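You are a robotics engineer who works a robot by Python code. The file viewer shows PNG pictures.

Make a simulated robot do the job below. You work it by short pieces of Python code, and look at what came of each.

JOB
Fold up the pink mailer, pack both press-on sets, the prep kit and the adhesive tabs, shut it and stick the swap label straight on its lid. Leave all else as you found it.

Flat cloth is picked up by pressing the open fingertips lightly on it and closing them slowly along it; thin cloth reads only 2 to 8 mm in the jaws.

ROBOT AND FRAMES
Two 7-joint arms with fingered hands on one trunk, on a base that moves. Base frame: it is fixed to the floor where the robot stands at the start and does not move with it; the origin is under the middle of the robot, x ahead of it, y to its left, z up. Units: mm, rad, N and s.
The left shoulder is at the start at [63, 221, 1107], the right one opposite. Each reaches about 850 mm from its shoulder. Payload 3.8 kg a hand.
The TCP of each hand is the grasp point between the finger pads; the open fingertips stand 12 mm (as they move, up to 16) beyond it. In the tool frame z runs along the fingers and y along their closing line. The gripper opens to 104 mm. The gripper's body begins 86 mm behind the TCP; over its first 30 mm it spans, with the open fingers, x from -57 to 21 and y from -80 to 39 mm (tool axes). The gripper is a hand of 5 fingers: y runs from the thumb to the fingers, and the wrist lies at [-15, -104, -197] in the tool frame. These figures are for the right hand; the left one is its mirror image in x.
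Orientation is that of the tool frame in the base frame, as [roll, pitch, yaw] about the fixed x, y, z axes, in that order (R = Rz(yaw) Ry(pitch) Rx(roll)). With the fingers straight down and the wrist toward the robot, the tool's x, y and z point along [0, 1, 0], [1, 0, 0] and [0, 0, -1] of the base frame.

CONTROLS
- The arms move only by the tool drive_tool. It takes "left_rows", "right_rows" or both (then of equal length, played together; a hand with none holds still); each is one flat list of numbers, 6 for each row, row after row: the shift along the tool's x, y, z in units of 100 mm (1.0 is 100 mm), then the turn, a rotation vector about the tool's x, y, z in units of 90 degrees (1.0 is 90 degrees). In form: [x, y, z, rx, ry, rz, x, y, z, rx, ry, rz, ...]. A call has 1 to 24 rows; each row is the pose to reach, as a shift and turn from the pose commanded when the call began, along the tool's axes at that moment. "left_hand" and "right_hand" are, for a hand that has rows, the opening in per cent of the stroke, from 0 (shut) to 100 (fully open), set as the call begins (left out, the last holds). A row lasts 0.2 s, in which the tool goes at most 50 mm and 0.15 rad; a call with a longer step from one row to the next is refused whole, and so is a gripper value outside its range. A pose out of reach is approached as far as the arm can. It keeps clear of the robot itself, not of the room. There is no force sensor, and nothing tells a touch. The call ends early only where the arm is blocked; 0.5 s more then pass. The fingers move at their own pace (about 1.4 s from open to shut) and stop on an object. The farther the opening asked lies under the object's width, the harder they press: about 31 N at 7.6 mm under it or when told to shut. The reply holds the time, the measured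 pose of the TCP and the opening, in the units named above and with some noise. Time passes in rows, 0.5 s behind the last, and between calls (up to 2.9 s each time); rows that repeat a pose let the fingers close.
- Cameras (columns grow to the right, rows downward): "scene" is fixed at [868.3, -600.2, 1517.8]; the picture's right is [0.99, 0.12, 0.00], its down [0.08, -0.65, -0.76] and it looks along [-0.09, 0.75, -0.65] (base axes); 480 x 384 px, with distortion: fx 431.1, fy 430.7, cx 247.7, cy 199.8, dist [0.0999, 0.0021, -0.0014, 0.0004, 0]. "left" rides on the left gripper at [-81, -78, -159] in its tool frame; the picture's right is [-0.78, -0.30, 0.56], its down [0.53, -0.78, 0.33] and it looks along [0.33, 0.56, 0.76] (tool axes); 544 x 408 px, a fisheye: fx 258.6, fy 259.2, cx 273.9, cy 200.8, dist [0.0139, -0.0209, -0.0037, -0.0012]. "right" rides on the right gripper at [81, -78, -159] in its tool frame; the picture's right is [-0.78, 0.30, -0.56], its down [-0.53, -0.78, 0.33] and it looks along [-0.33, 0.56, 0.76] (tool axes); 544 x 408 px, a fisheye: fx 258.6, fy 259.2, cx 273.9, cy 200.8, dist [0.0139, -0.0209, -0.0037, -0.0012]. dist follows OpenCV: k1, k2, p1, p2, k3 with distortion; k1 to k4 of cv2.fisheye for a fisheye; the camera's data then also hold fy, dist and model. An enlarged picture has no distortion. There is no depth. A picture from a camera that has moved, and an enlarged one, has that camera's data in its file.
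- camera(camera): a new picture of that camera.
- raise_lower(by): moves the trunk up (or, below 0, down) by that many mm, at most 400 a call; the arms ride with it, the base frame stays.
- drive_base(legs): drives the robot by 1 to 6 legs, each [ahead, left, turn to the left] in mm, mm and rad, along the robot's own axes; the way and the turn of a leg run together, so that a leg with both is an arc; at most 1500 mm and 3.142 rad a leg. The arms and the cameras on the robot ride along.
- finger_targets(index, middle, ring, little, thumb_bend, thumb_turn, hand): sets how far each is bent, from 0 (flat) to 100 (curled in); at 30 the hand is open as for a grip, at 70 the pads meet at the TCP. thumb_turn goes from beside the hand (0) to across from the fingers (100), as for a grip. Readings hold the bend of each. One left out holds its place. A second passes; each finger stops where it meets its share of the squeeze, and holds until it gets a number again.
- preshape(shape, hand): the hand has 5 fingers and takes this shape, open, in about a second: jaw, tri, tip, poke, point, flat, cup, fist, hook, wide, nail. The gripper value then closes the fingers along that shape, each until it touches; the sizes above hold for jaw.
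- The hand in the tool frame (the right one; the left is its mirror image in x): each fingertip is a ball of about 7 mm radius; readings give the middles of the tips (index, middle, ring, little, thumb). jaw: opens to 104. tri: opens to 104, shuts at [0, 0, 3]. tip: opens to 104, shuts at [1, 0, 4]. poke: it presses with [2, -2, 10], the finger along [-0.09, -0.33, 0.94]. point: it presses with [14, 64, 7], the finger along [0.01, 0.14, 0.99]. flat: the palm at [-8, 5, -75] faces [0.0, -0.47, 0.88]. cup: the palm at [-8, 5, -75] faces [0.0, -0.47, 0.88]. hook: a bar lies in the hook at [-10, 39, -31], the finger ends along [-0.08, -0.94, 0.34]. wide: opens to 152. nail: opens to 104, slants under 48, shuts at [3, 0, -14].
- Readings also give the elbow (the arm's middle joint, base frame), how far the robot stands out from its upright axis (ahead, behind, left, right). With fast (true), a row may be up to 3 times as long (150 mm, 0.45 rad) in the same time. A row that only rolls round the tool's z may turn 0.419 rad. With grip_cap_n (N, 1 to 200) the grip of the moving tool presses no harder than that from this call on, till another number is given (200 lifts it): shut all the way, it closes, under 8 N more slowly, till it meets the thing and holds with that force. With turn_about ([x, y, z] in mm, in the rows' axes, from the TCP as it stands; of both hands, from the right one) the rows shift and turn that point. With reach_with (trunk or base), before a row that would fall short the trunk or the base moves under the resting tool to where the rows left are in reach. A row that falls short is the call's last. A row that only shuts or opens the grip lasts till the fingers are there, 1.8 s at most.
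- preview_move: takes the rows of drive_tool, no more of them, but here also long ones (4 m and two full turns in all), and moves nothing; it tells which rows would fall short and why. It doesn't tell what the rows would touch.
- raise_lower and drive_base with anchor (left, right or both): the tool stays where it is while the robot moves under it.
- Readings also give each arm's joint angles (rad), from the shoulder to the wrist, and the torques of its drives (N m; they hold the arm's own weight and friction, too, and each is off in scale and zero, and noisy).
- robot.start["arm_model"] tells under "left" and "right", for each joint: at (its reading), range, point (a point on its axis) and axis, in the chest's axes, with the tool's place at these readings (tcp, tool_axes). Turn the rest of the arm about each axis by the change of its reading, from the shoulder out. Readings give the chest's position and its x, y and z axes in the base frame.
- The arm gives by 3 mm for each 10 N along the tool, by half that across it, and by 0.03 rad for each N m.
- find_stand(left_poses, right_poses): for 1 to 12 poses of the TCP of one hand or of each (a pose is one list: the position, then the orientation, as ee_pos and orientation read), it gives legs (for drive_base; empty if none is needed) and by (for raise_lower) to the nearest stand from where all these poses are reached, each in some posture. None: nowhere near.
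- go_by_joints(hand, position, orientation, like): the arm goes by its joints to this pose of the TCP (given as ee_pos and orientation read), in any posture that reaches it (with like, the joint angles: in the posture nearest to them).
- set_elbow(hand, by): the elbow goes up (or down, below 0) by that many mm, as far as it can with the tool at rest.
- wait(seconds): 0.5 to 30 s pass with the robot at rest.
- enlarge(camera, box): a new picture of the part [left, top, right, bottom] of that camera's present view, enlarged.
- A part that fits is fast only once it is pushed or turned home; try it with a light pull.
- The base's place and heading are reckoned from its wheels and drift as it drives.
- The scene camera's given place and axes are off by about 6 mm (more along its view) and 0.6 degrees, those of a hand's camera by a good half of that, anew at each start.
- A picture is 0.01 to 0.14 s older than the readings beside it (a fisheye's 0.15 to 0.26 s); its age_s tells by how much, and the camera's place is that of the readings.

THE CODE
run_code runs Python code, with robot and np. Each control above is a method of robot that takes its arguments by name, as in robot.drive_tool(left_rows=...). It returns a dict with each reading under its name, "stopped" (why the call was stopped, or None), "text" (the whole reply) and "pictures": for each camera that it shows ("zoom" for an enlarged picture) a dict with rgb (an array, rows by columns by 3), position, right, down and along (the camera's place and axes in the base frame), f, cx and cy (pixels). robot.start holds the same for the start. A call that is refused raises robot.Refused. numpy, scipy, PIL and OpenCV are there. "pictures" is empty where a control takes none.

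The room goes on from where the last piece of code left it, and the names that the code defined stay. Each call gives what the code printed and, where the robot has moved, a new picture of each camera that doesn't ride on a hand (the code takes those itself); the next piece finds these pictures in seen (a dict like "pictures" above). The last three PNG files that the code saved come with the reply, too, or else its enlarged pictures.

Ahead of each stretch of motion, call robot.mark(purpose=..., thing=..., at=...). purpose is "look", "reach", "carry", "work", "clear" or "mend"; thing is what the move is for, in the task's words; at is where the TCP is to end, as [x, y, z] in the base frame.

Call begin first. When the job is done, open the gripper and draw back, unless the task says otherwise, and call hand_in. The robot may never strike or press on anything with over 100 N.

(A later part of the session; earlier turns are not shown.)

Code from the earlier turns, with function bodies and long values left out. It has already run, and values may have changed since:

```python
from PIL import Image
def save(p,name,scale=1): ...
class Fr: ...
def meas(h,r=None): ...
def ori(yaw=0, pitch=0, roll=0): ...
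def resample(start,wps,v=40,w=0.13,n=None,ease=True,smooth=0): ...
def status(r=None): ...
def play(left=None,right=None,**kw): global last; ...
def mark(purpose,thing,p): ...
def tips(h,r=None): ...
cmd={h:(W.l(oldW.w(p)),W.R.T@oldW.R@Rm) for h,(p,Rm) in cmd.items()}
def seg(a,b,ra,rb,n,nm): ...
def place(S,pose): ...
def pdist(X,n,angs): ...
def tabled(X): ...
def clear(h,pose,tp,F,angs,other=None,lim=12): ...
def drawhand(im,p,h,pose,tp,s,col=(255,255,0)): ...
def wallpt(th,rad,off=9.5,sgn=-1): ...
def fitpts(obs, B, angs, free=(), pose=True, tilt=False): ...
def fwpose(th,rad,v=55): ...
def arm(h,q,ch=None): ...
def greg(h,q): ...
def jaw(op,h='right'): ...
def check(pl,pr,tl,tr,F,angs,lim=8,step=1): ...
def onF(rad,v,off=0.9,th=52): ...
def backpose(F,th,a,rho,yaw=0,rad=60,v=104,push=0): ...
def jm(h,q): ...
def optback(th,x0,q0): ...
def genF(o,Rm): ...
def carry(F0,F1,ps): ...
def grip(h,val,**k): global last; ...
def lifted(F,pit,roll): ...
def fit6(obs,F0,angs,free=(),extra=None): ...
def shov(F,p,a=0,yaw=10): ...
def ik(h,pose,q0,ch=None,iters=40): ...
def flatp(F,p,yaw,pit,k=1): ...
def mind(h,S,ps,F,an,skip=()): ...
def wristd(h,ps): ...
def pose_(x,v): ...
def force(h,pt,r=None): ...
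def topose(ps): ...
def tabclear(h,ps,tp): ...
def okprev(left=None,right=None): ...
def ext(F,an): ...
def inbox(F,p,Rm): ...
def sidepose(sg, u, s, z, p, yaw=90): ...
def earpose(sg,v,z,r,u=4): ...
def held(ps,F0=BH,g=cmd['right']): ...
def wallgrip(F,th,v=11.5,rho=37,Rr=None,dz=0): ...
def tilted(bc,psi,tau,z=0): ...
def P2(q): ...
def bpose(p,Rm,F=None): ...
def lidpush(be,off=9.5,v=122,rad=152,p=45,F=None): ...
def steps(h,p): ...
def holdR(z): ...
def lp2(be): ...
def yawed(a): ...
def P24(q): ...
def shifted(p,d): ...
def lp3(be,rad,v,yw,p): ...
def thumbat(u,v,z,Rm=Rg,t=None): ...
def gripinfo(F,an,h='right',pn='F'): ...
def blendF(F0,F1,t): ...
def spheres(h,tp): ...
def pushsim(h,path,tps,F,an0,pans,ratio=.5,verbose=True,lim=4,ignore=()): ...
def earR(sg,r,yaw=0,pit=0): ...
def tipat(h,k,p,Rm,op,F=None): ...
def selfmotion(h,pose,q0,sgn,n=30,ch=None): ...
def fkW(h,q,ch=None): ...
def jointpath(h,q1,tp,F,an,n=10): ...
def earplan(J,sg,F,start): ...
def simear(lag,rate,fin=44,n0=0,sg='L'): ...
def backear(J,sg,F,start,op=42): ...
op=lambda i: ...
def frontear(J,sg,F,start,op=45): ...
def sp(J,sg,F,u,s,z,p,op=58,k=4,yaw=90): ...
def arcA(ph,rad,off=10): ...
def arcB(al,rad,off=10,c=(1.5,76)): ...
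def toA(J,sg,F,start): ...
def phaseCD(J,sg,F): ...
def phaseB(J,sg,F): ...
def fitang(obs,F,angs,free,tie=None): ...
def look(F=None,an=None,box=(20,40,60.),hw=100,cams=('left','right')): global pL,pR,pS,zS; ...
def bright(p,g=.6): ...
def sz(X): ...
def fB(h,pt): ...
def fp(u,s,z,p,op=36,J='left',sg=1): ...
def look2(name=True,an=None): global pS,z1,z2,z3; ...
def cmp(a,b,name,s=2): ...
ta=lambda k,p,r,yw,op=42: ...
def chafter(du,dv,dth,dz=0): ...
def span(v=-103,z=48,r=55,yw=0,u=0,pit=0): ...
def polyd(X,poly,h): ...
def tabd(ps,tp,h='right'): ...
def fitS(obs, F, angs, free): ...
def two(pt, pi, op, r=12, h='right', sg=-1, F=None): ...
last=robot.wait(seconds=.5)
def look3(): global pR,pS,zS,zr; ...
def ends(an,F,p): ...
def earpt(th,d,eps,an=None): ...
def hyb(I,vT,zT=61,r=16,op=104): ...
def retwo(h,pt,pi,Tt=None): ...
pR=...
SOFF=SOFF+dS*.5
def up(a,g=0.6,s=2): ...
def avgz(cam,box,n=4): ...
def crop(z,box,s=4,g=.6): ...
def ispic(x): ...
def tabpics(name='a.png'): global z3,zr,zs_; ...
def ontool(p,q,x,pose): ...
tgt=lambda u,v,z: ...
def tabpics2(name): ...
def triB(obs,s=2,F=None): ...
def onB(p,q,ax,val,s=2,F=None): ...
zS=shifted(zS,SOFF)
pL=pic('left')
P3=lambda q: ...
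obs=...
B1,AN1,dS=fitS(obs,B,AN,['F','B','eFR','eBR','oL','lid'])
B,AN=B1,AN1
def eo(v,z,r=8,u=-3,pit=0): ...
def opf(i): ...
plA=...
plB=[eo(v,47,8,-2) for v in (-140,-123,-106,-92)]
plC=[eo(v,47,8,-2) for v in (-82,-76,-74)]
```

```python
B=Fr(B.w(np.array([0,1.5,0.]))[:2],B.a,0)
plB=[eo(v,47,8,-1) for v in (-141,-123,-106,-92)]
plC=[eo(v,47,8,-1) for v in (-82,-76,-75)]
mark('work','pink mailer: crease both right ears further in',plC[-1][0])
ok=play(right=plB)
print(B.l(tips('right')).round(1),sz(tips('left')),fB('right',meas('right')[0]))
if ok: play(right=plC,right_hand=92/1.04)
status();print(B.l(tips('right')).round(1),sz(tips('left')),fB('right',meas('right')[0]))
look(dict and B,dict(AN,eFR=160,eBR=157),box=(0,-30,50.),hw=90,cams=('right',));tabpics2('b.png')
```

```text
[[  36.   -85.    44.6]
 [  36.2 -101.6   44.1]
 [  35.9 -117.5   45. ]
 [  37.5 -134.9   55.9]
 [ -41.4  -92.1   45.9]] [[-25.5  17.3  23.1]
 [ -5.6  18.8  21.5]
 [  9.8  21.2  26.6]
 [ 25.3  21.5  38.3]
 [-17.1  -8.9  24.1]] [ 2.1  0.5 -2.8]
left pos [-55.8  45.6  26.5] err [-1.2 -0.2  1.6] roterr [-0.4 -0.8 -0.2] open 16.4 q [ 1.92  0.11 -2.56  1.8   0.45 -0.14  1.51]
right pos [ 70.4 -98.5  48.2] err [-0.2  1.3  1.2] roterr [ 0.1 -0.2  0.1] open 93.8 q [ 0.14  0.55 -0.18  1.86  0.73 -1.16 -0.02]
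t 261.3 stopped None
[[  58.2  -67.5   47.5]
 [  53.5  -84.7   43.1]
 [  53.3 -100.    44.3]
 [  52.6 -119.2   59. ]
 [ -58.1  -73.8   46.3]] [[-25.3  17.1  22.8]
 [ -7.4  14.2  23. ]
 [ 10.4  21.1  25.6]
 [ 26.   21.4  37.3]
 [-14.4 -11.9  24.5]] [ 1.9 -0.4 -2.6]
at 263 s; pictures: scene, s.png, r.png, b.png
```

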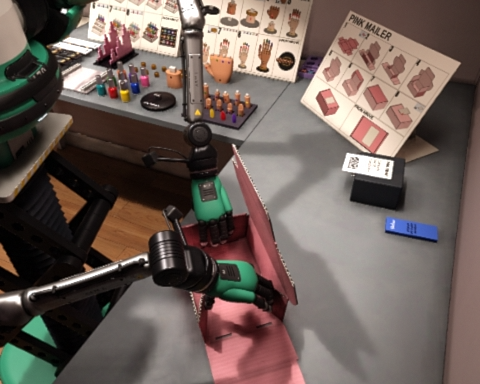

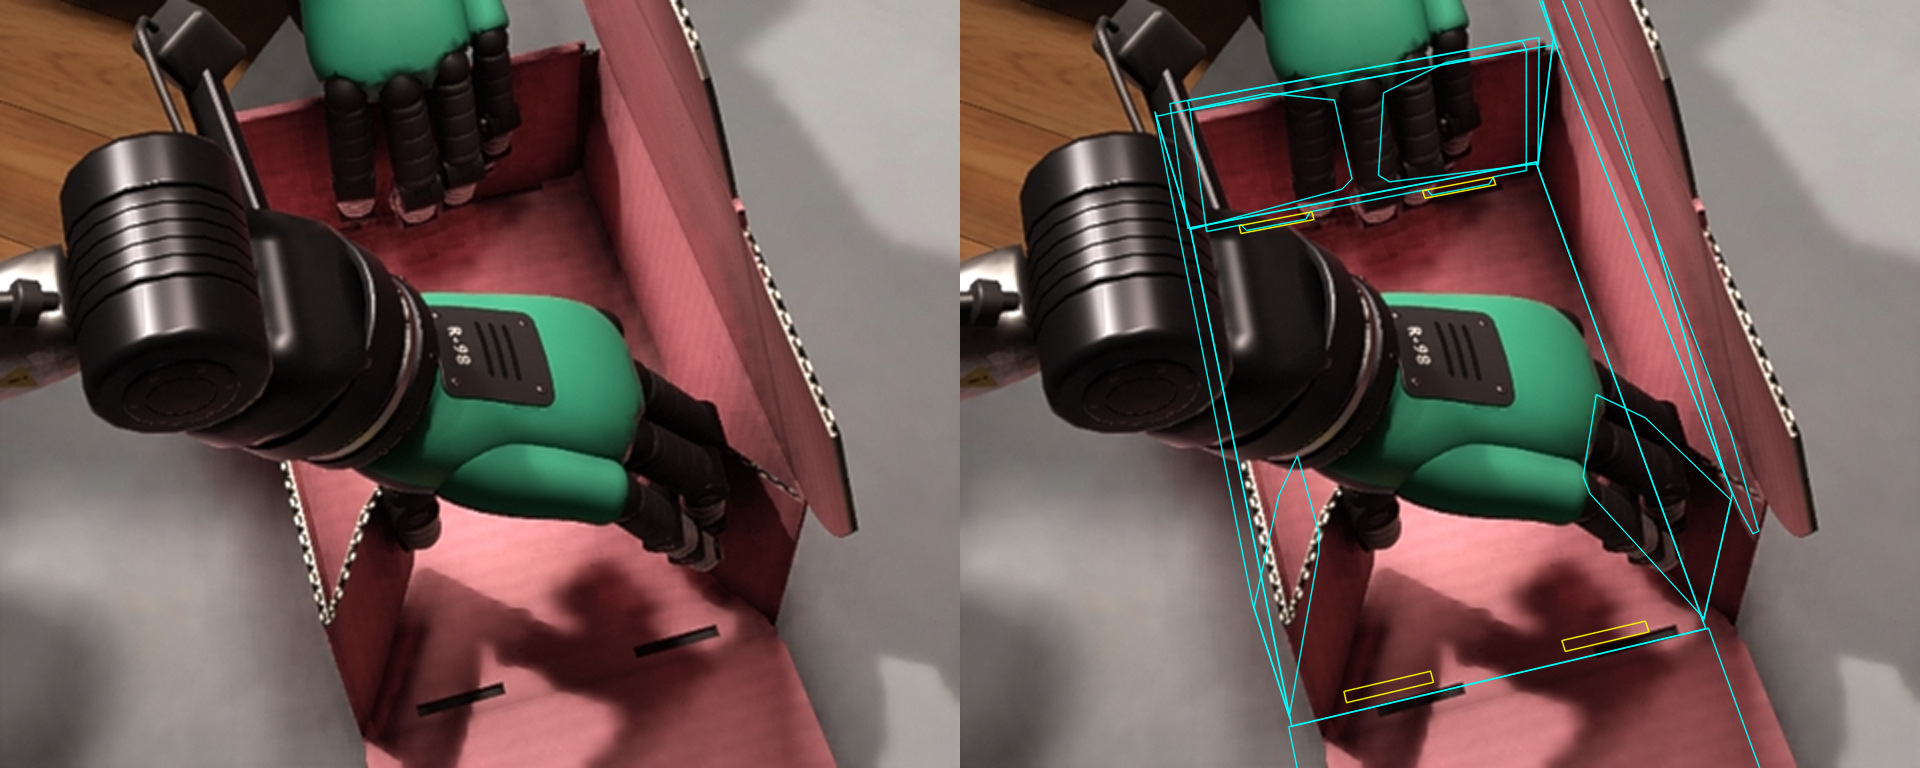

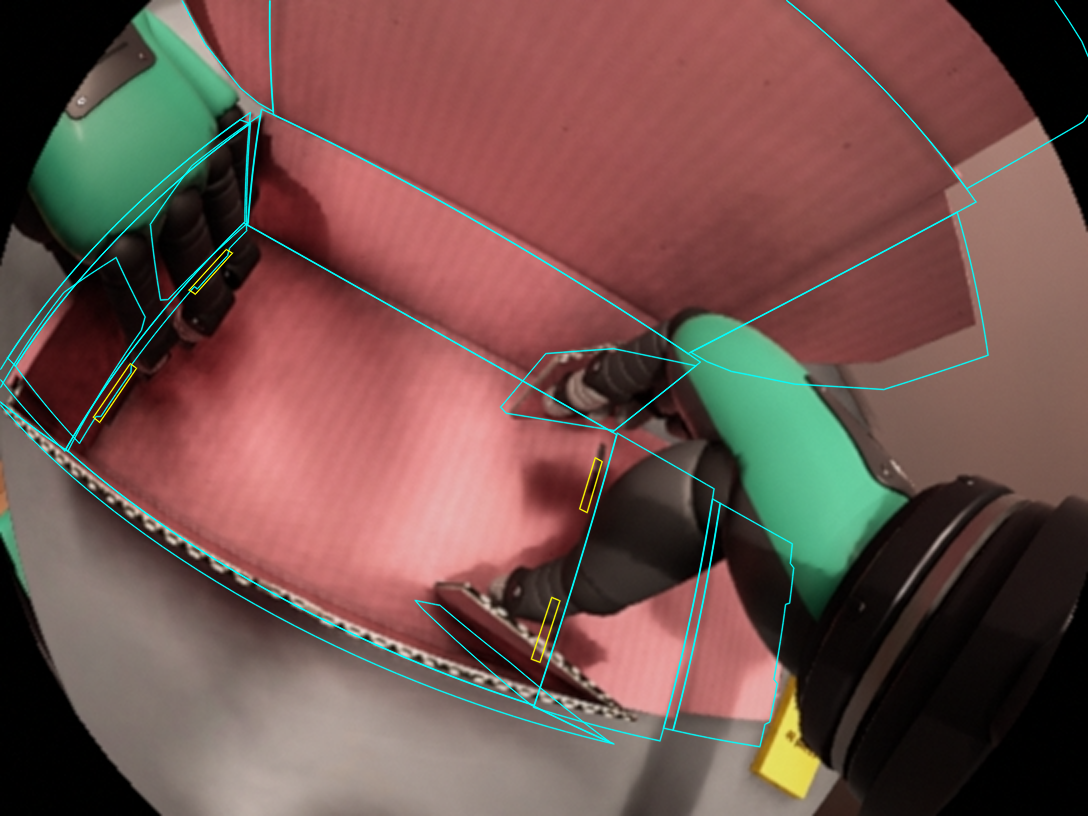

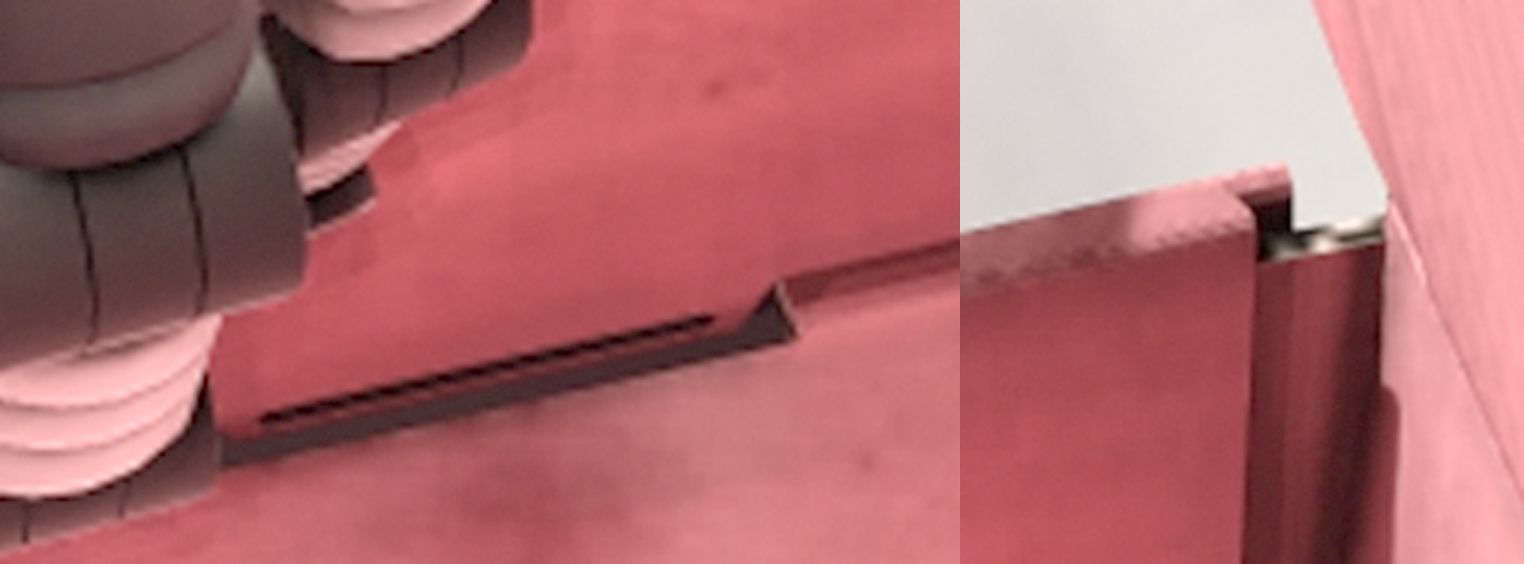

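```python
zr=avgz('right',[20,110,130,220],2);Image.fromarray(crop(zr,[0,0,544,544],2,.5)).save('a.png')
zs1=avgz('scene',[190,222,250,262],2);Image.fromarray(crop(zs1,[0,0,480,384],3,.5)).save('b.png')
print(last['left_bend'],last['left_fingertips'],last['left_joint torques'])
```

```text
[64.0, 66.0, 60.0, 62.0, 66.0, 100.0] [[-8.4, 15.7, 2.5], [9.6, 13.2, 2.6], [27.3, 20.3, -0.4], [42.9, 20.1, -12.0], [3.2, -13.1, 3.0]] [12.01, 1.94, 5.75, -0.85, -0.25, 0.01, -0.2]
at 263 s; pictures: a.png, b.png
```

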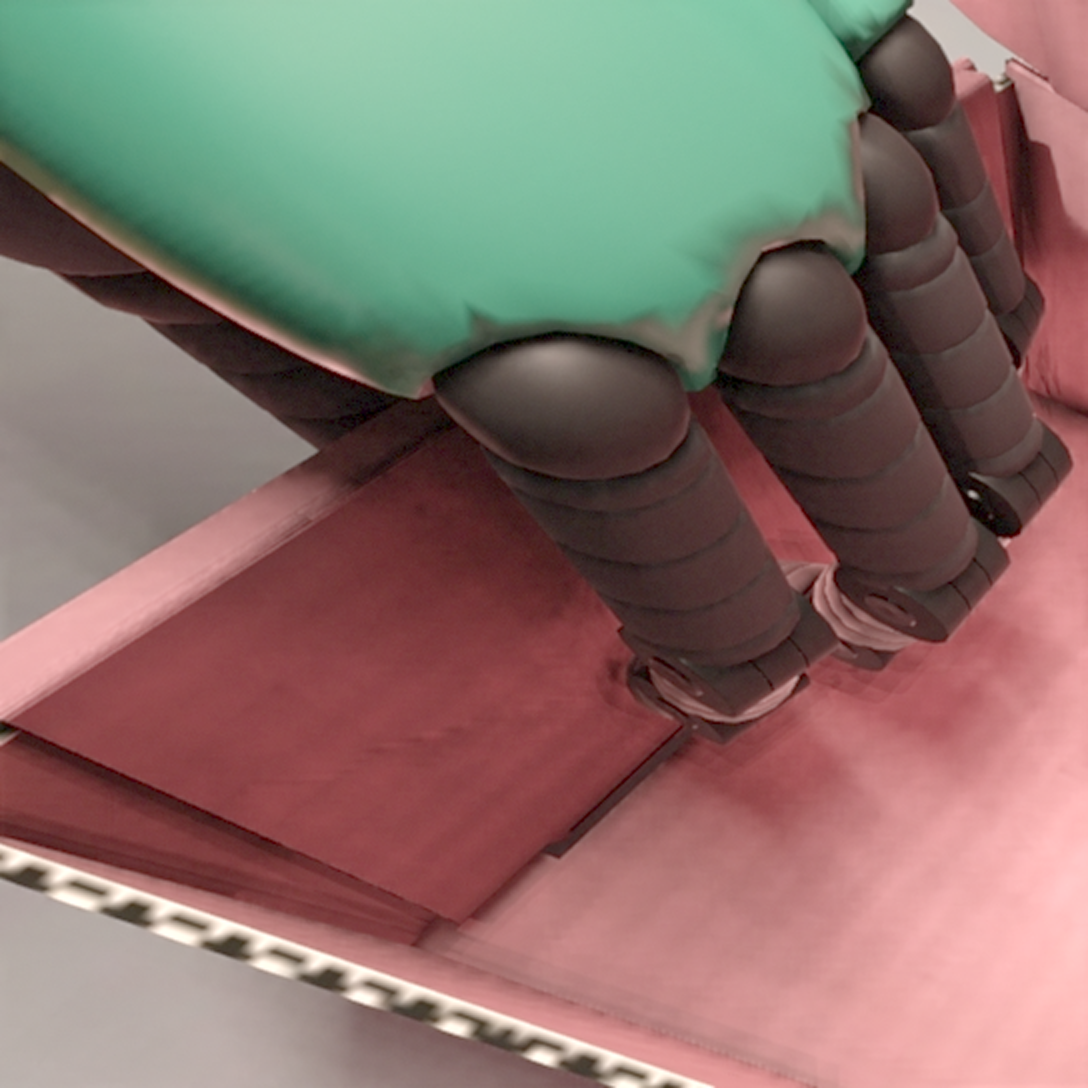

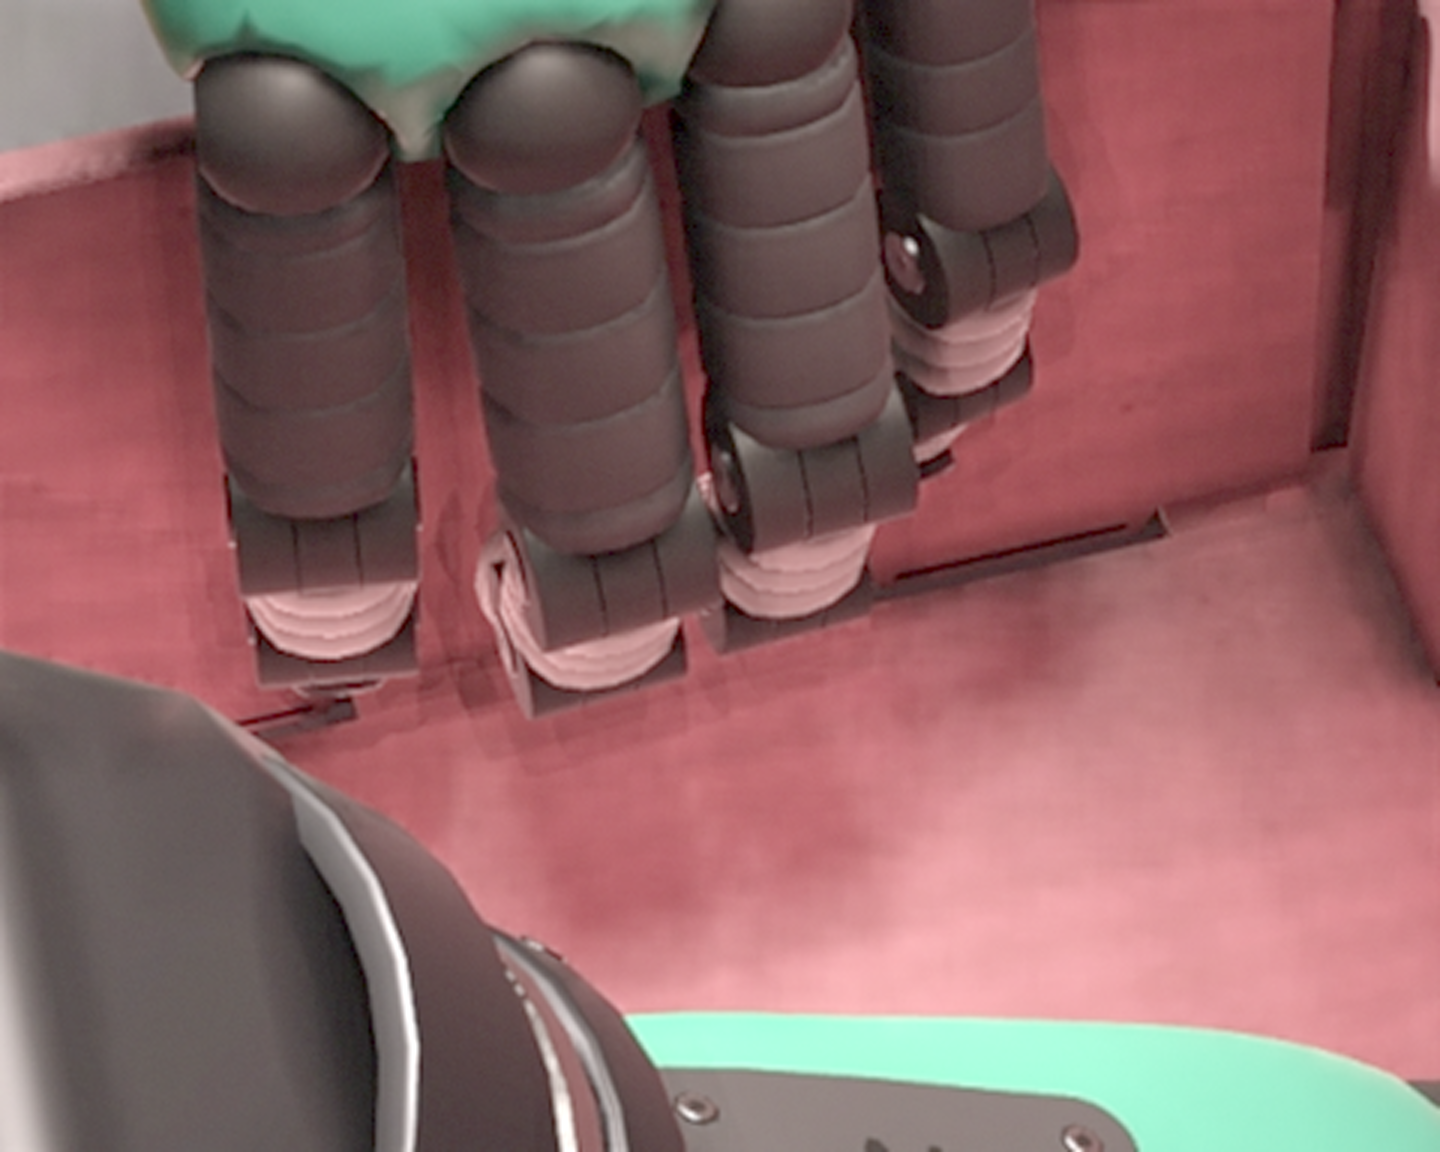

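```python
obs=[(zS,'base',[[-75.5,-118.5]],P2((365,737))),(zS,'base',[[75.5,-118.5]],P2((777,624))),(zS,'F',[[-147.5,-115.7]],P2((327,622))),
(zS,'base',[[-54.6,-114.5]],P2((420,716))),(zS,'base',[[54.6,-114.5]],P2((719,637))),(zS,'base',[[54.6,110]],P2((543,189))),(zS,'oL',[[75.5,192.4]],P2((585,43))),(zS,'eBL',[[145,115.5]],P2((598,51))),(zS,'eBR',[[145,-115.5]],P2((804,500))),
(pR,'F',[[-147.5,-115.7]],P2((634,716))),(pR,'eFR',[[-129.2,-185.5]],P2((441,585))),(pR,'eFR',[[-142.3,-160.1]],P2((478,589))),(pR,'eBR',[[142.2,-160.2]],P2((600,348))),(pR,'eBR',[[129.2,-185.4]],P2((548,359))),(pR,'F',[[-147.5,115.7]],P2((10,405))),
(pR,'oR',[[-75.5,-192.4]],P2((675,718))),(pR,'lid',[[292.3,-108]],P2((958,172))),(pR,'dR',[[262.9,-171.1]],P2((975,324)))]
B1,AN1,dS=fitS(obs,B,dict(AN,eFR=150,eBR=155),['F','B','eFR','eBR','lid'])
print(B1.l(tips('right')).round(1),B1.l(tips('left')).round(1))
```

```text
pose [ 29.8 -31.6] 38.5 dS [-5.8  8.1  0.4] {'F': 85.0, 'B': 85.7, 'eFR': 160.5, 'eBR': 145.7, 'lid': 18.0} res [ 1.8  1.6  2.4  0.6  1.4  1.1  0.9  1.5  1.2  5.   2.2 17.6  4.4  1.6
  9.2  6.   1.   0.7]
[[  49.   -73.8   47.5]
 [  43.6  -90.8   43.1]
 [  42.8 -106.1   44.3]
 [  41.3 -125.2   59. ]
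 [ -67.5  -75.3   46.3]] [[-27.5  98.4  22.8]
 [ -9.5 100.6  23. ]
 [  8.1  92.9  25.6]
 [ 23.6  92.   37.3]
 [-15.4 126.9  24.5]]
at 263 s; pictures: none, as the robot has not moved
```

```python
Bold=B
obs2=[o for i,o in enumerate(obs) if i not in (11,14)]
B1,AN1,dS=fitS(obs2,B,dict(AN,eFR=150,eBR=155),['F','B','eFR','eBR','lid'])
B,AN=B1,AN1
p0=B.l(cmd['right'][0]);print(p0)
pth=[(B.w(p0+[3,2,0]),cmd['right'][1]),(B.w(p0+[5,4,0]),cmd['right'][1])]
print(clear('right',pth[-1],jaw(104,'right'),B,dict(AN,eFR=175,eBR=175),('left',meas('left'),last['left_fingertips']),14))
play(right=pth,right_hand=100)
print(B.l(tips('right')).round(1),sz(tips('left')),fB('right',meas('right')[0]))
look(B,dict(AN,eFR=162,eBR=160),box=(0,-30,50.),hw=90,cams=('right',));tabpics2('b.png')
```

```text
pose [ 30.8 -34.2] 38.4 dS [-5.   5.3  0.5] {'F': 84.3, 'B': 86.1, 'eFR': 161.6, 'eBR': 148.7, 'lid': 15.8} res [1.7 1.7 1.5 0.7 1.5 0.7 0.6 1.5 1.5 2.8 2.2 5.4 0.5 3.9 0.3 0.7]
[ -9.50332522 -76.16804019  47.        ]
eFR/thumb:1 F/thumb:7 eBR/middle:9 eBR/index:10 lid/middle:12 B/middle:13 eBR/ring:13
[[  54.4  -67.6   45.5]
 [  54.9  -83.9   40.8]
 [  52.8 -100.8   42.9]
 [  47.9 -118.2   57.3]
 [ -65.1  -68.6   45.5]] [[-27.5  18.   22.8]
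 [ -7.4  17.5  20. ]
 [  8.7  23.   25.8]
 [ 24.2  23.9  37.5]
 [-17.7  -3.   25.3]] [ 2.3 -0.3 -2.2]
at 265 s; pictures: scene, s.png, r.png, b.png
```

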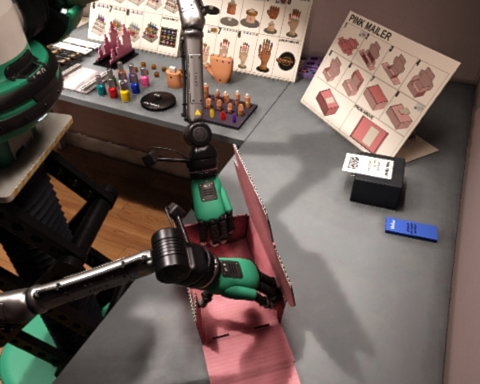

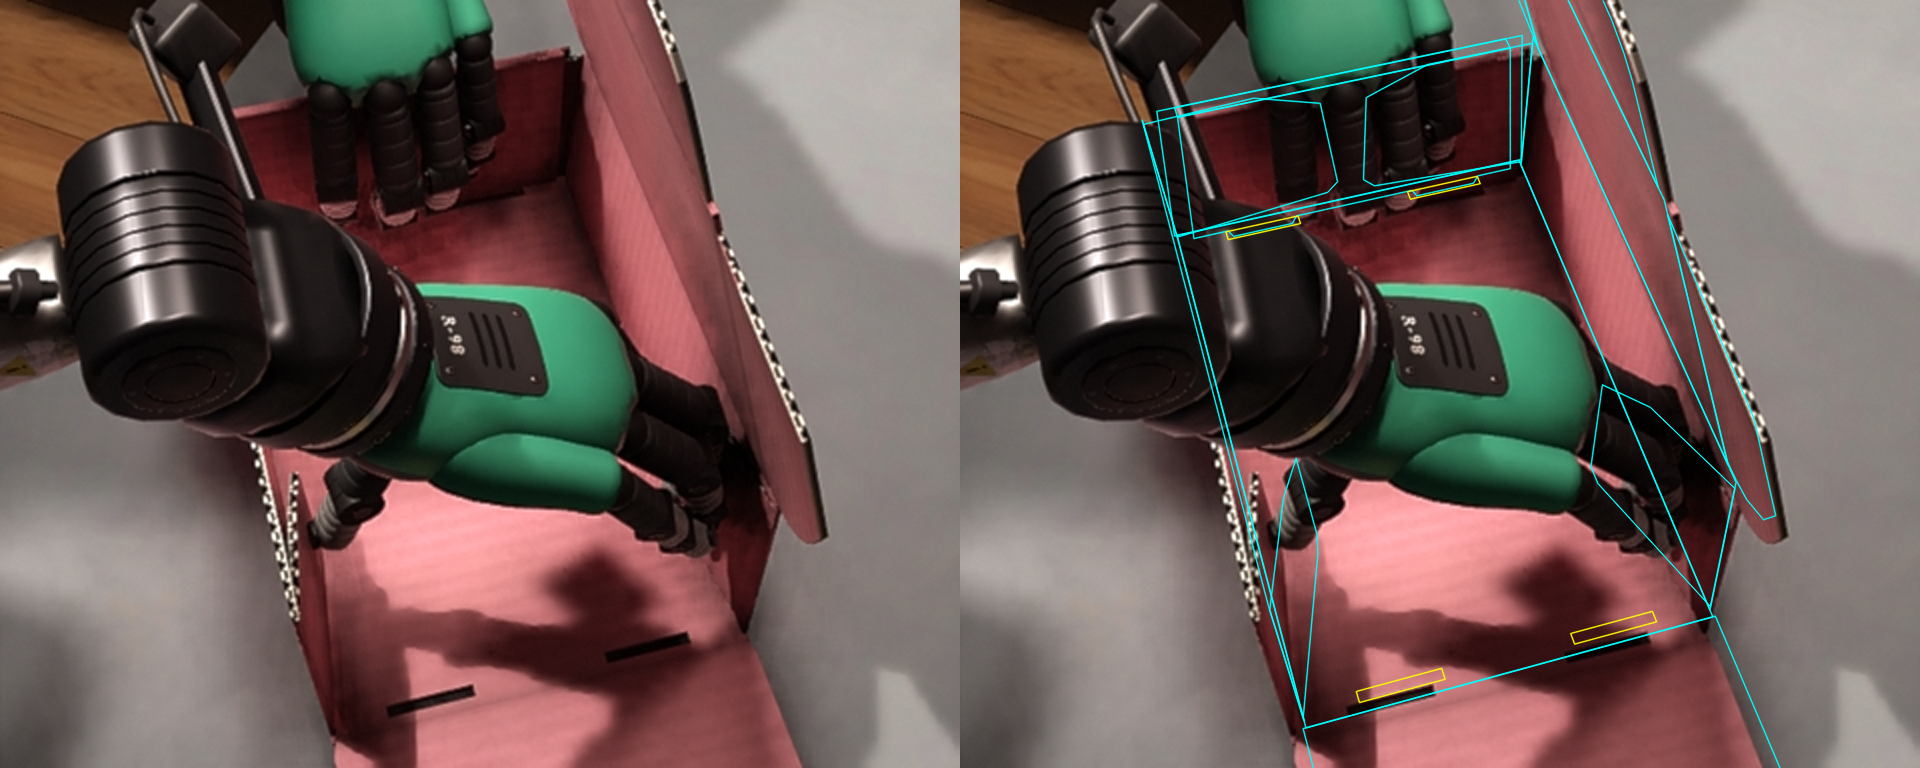

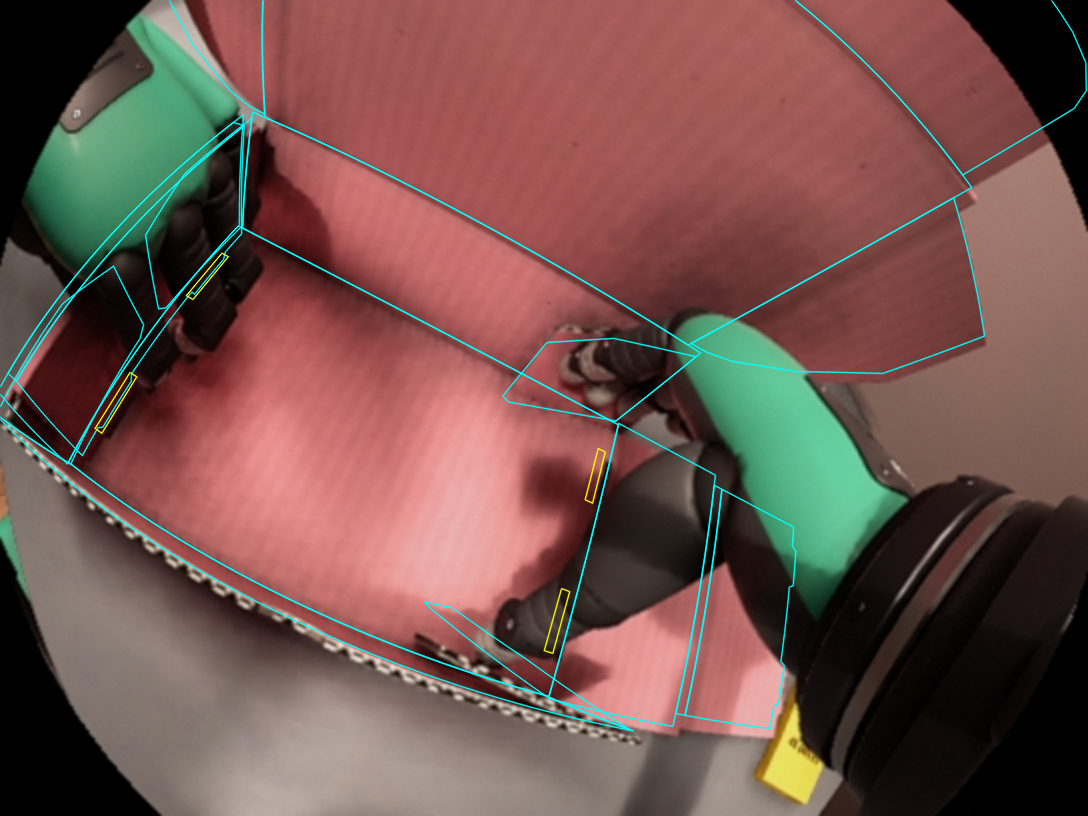

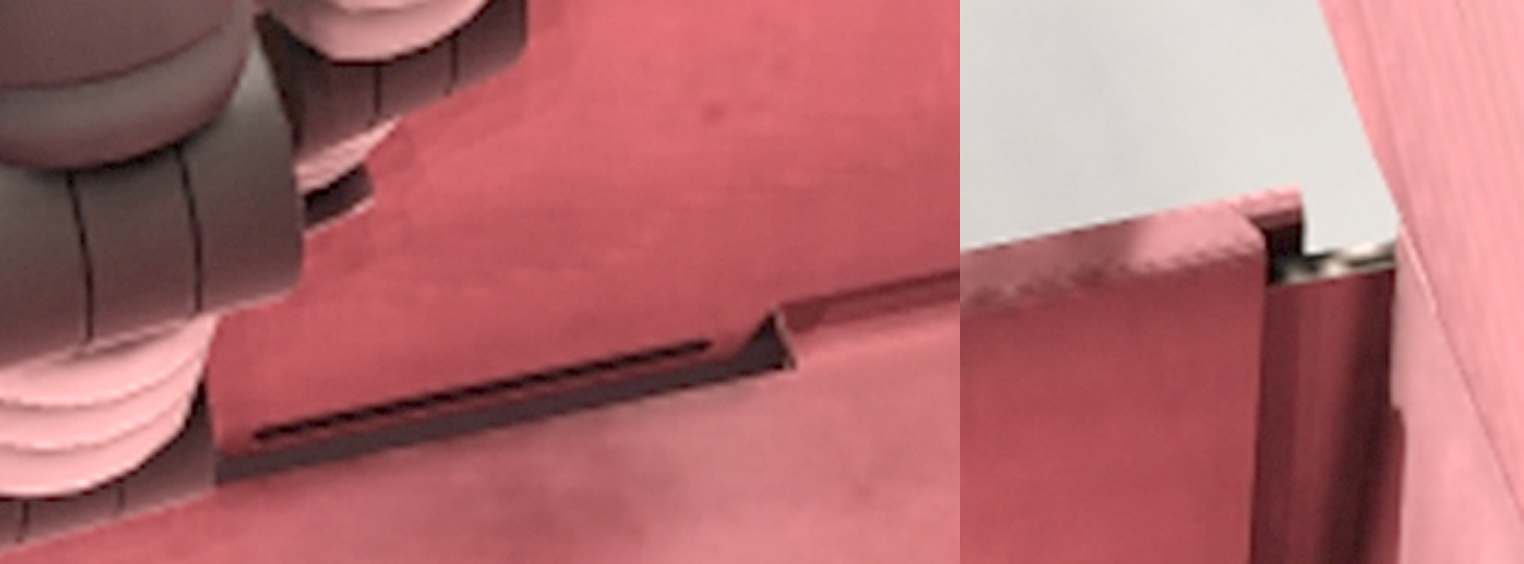

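```python
B=Fr(B.w(np.array([0,-5.,0.]))[:2],B.a-np.radians(1),0)
OPR=42
mv=resample(cmd['right'],[eo(-92,49,8,-3),eo(-116,60,8,-4),eo(-118,88,7,-8),eo(-75,118,4,-25,7),bpose([-62,5,122],ori(0,17)),tgt(-60,85,106),tgt(-55,112,94)],v=36,w=.13,smooth=1)
print(len(mv),steps('right',mv))
an2=pushsim('right',mv,lambda i: jaw(np.clip(104-15*(i+1),42,104),'right'),B,dict(AN,eFR=170,eBR=163),('eFR','eBR'),lim=8)
if okprev(right=mv):
    mark('reach','pink mailer: top strip of the left wall',mv[-1][0])
    play(right=mv,right_hand=OPR/1.04);print(B.l(tips('right')).round(1),sz(tips('left')))
    zr=avgz('right',[225,185,305,265],2);zl=avgz('left',[240,145,340,235],2)
    Image.fromarray(crop(zr,[0,0,544,544],2)).save('a.png');Image.fromarray(crop(zl,[0,0,544,544],2)).save('b.png')
    zS=avgz('scene',[160,190,320,360],2);zS['rgb']=zS['rgb'].astype(np.uint8);zS=shifted(zS,SOFF);save(bright(zS,.8),'c.png',3)
```

```text
11 (np.float64(33.2), np.float64(0.122))
0 eFR 170(thu) eBR 163(mid) |  tab 40 oth 146 
1 eFR 170(thu) eBR 163(mid) |  tab 54 oth 162 
2 eFR 170(thu) eBR 163(ind) |  tab 78 oth 162 
3 eFR 170(thu) eBR 163(ind) |  tab 95 oth 145 
4 eFR 170(thu) eBR 163(mid) |  tab 103 oth 116 
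5 eFR 170(thu) eBR 163(mid) |  tab 104 oth 88 
6 eFR 170(thu) eBR 163(rin) |  tab 101 oth 61 
7 eFR 170(rin) eBR 163(rin) |  tab 91 oth 35 
8 eFR 170(lit) eBR 163(rin) |  tab 77 oth 12 
9 eFR 170(lit) eBR 163(lit) |  tab 64 oth 7 
10 eFR 170(lit) eBR 163(lit) |  tab 56 oth 4 
[[ -54.5  113.6   95.6]
 [ -56.1   96.5   94.5]
 [ -57.    80.1   98.6]
 [ -62.7   65.2  109.7]
 [-102.2  106.9   62.5]] [[-29.3  13.4  22.8]
 [ -9.2  12.5  20. ]
 [  7.   17.7  25.8]
 [ 22.5  18.4  37.5]
 [-19.8  -7.7  25.3]]
at 267 s; pictures: scene, a.png, b.png, c.png
```

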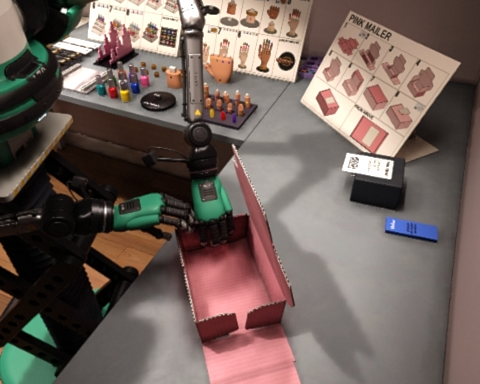

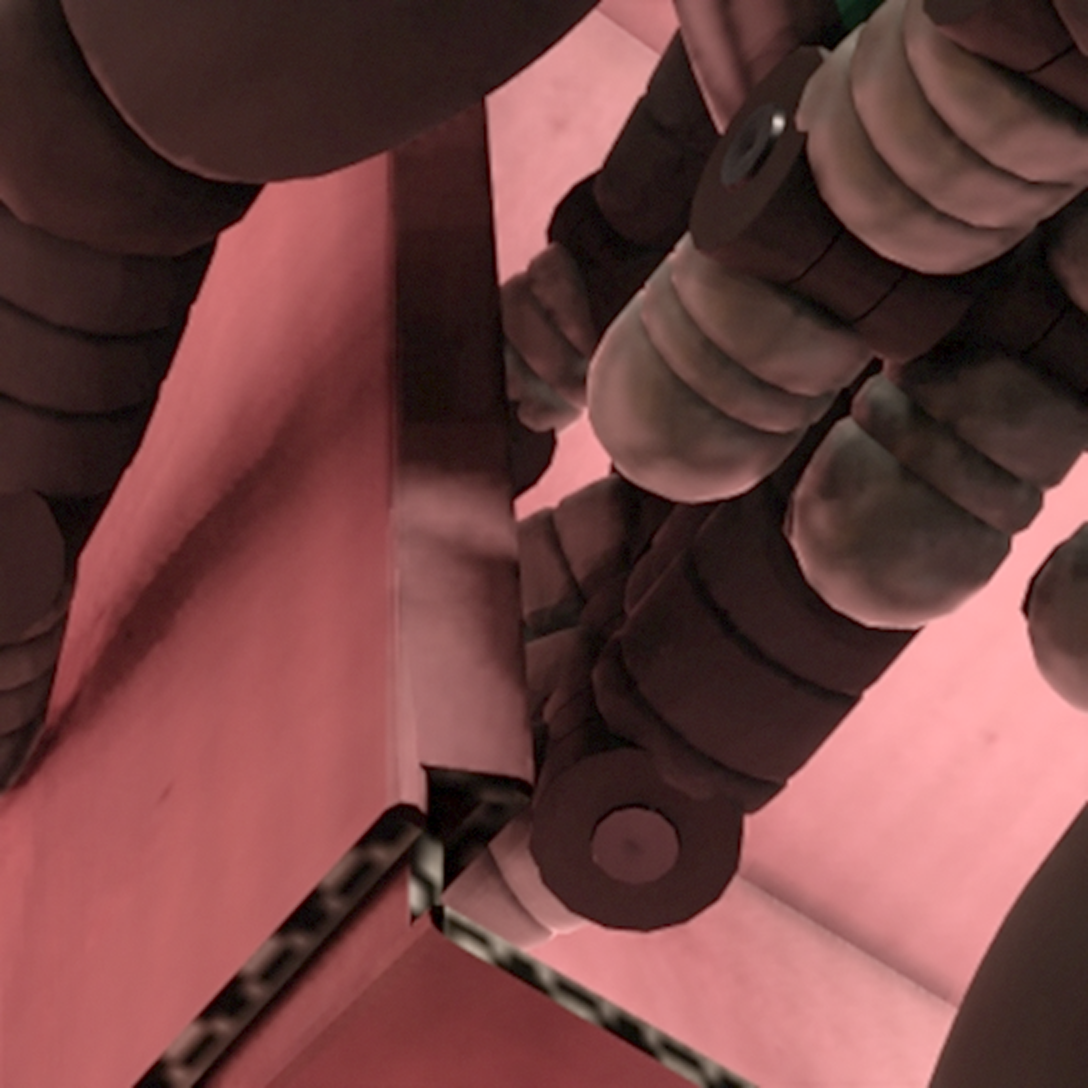

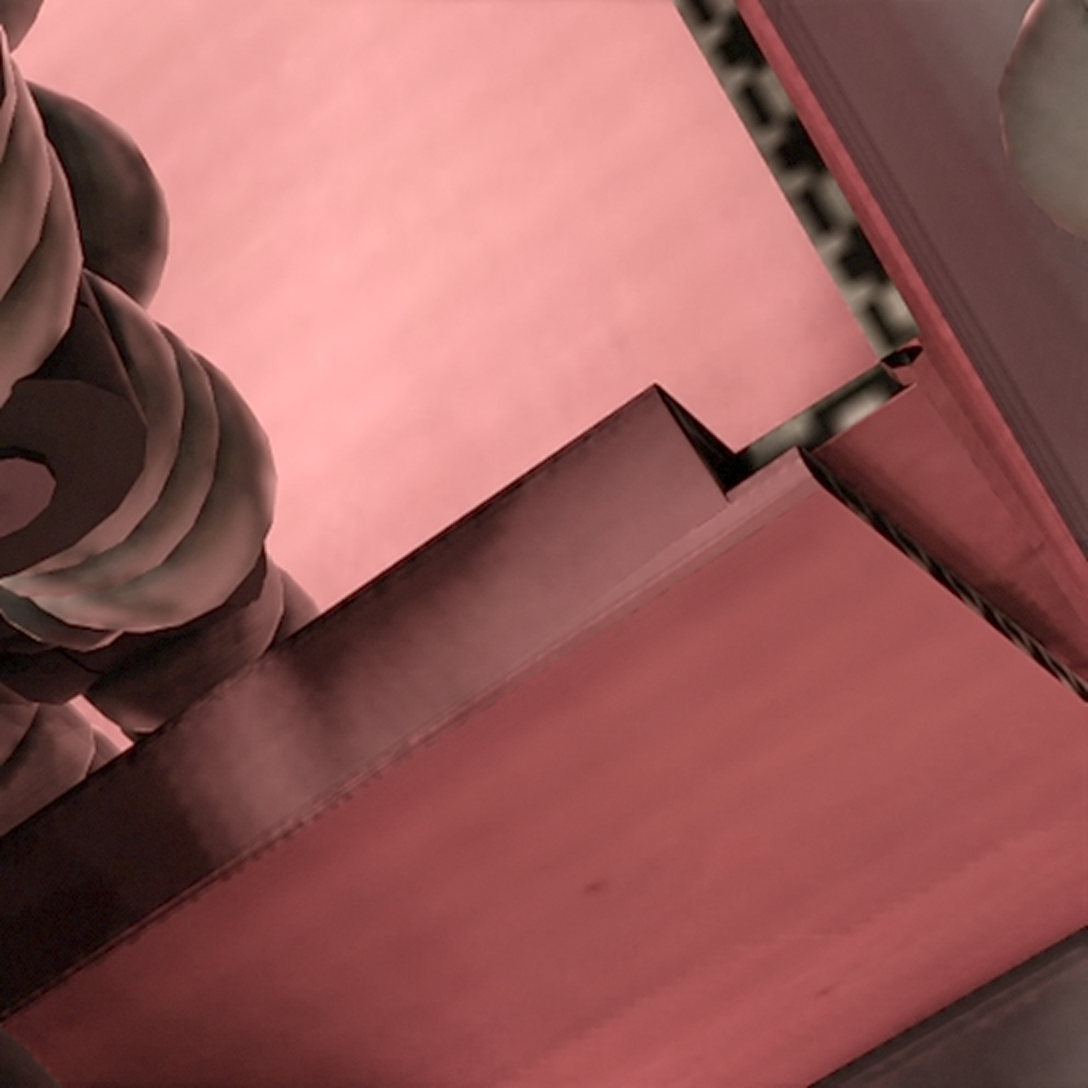

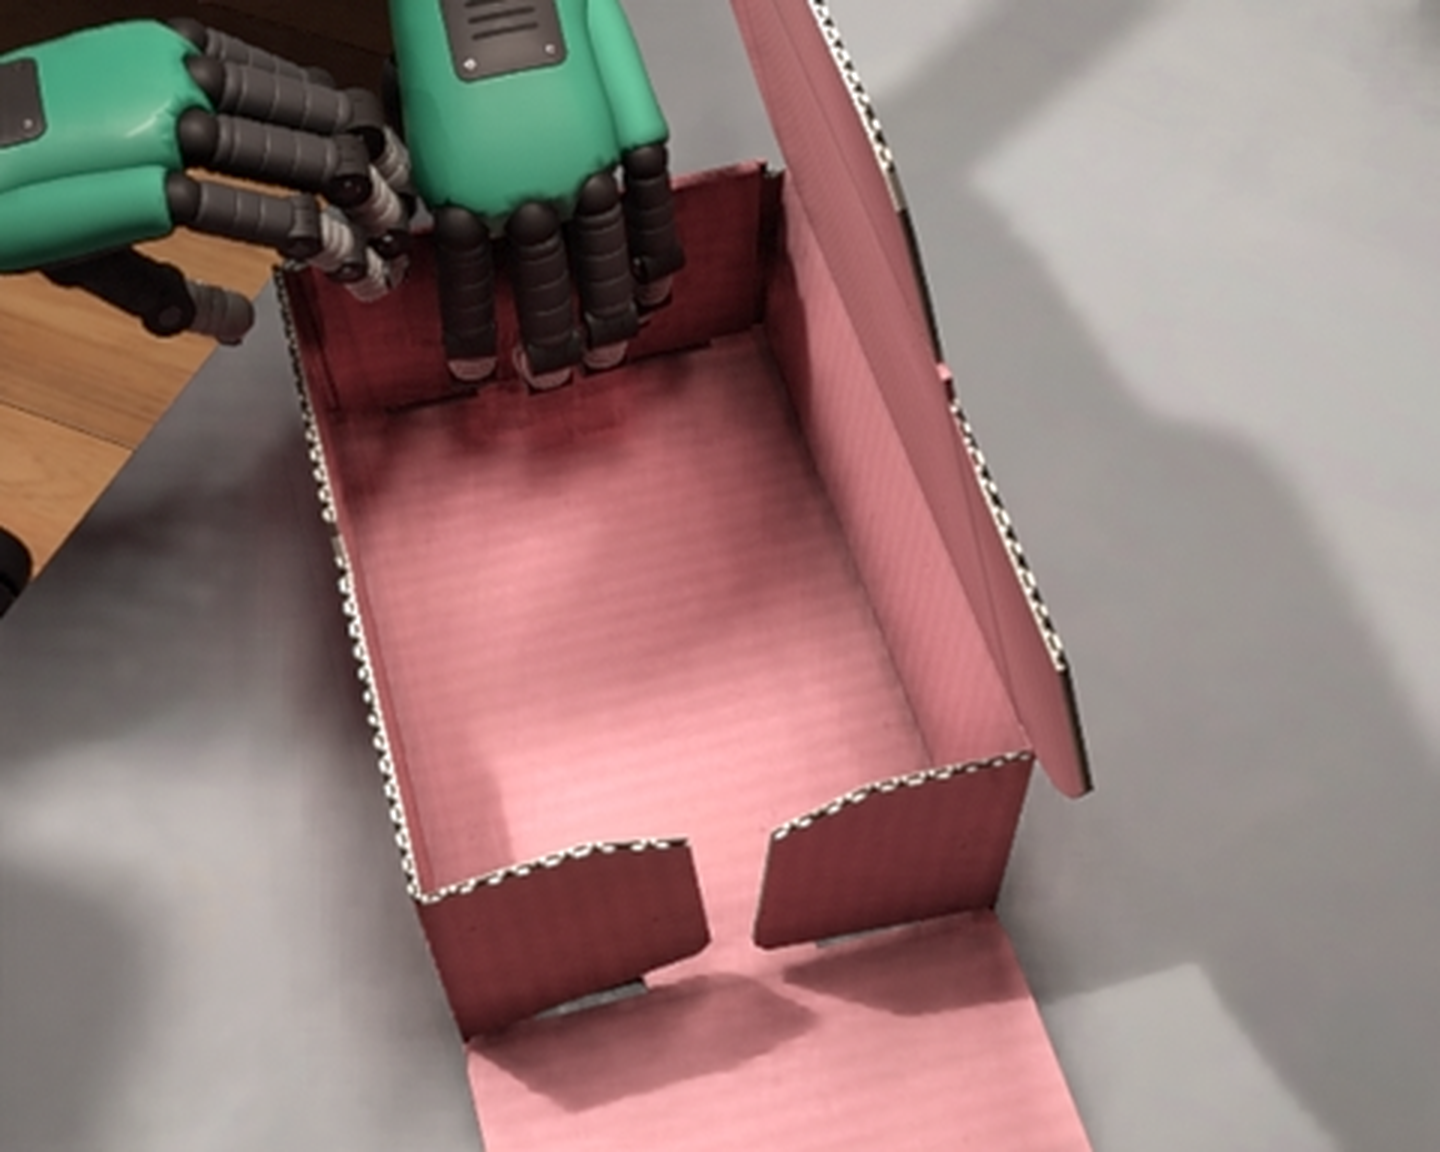

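```python
print(triB([(zr,(526,780)),(zl,(656,385))]),triB([(zr,(427,768)),(zl,(727,502))]),triB([(zr,(436,922)),(zl,(920,343))]))
X,_=triB([(zr,(526,780)),(zl,(656,385))]);dv=X[1]-112.9-(X[2]-79.5)*.55;print(dv)
pth=[tgt(-60,113.5+dv,87),tgt(-61,113.3+dv,78),tgt(-60.5,112.8+dv,69),tgt(-60,112.5+dv,62)]
print(clear('right',pth[1],last['right_fingertips'],B,AN,('left',meas('left'),last['left_fingertips']),5))
if okprev(right=pth) and abs(dv)<3:
    mark('work','pink mailer: press the left wall strip down to seat the tabs',pth[-1][0])
    play(right=pth);print(B.l(tips('right')).round(1),sz(tips('left')),fB('right',tips('right')[0]))
    tabpics2('a.png')
    grip('left',24/1.52,grip_cap_n=200);print(sz(tips('left')),fB('right',tips('right')[0]))
    tabpics2('b.png')
```

```text
(array([-76.5, 113.7,  80.5]), array([0., 0.])) (array([-76.2, 119. ,  77.6]), array([0.4, 0.4])) (array([-87.4, 117.2,  76.2]), array([0.1, 0.1]))
0.2499999999999971
sL/index:-5 iL/index:-3 oL/index:-2 eFL/index:0 OTHER index/middle:12
[[ -57.3  113.2   79.1]
 [ -63.7   96.7   75.3]
 [ -64.7   80.3   79.3]
 [ -70.8   65.3   90.1]
 [-108.6  107.1   41.6]] [[-30.2  14.2  21.8]
 [-10.9  12.9  20.3]
 [  4.9  17.9  24.8]
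 [ 20.4  18.5  36.5]
 [-19.8 -14.7  23.4]] [  3.    0.1 -16.9]
left opening 23.9 [[-6.3, 18.5, 4.3], [10.6, 18.9, 4.1], [26.2, 20.6, -0.2], [42.4, 20.9, -11.7], [-0.1, -19.9, 2.7]] 270.4
[[-28.2  16.8  21.7]
 [-11.3  17.2  21.9]
 [  4.3  19.2  26.2]
 [ 20.4  20.3  37.8]
 [-22.  -21.4  26. ]] [ -4.1  -0.1 -19.6]
at 270 s; pictures: scene, a.png, b.png
```

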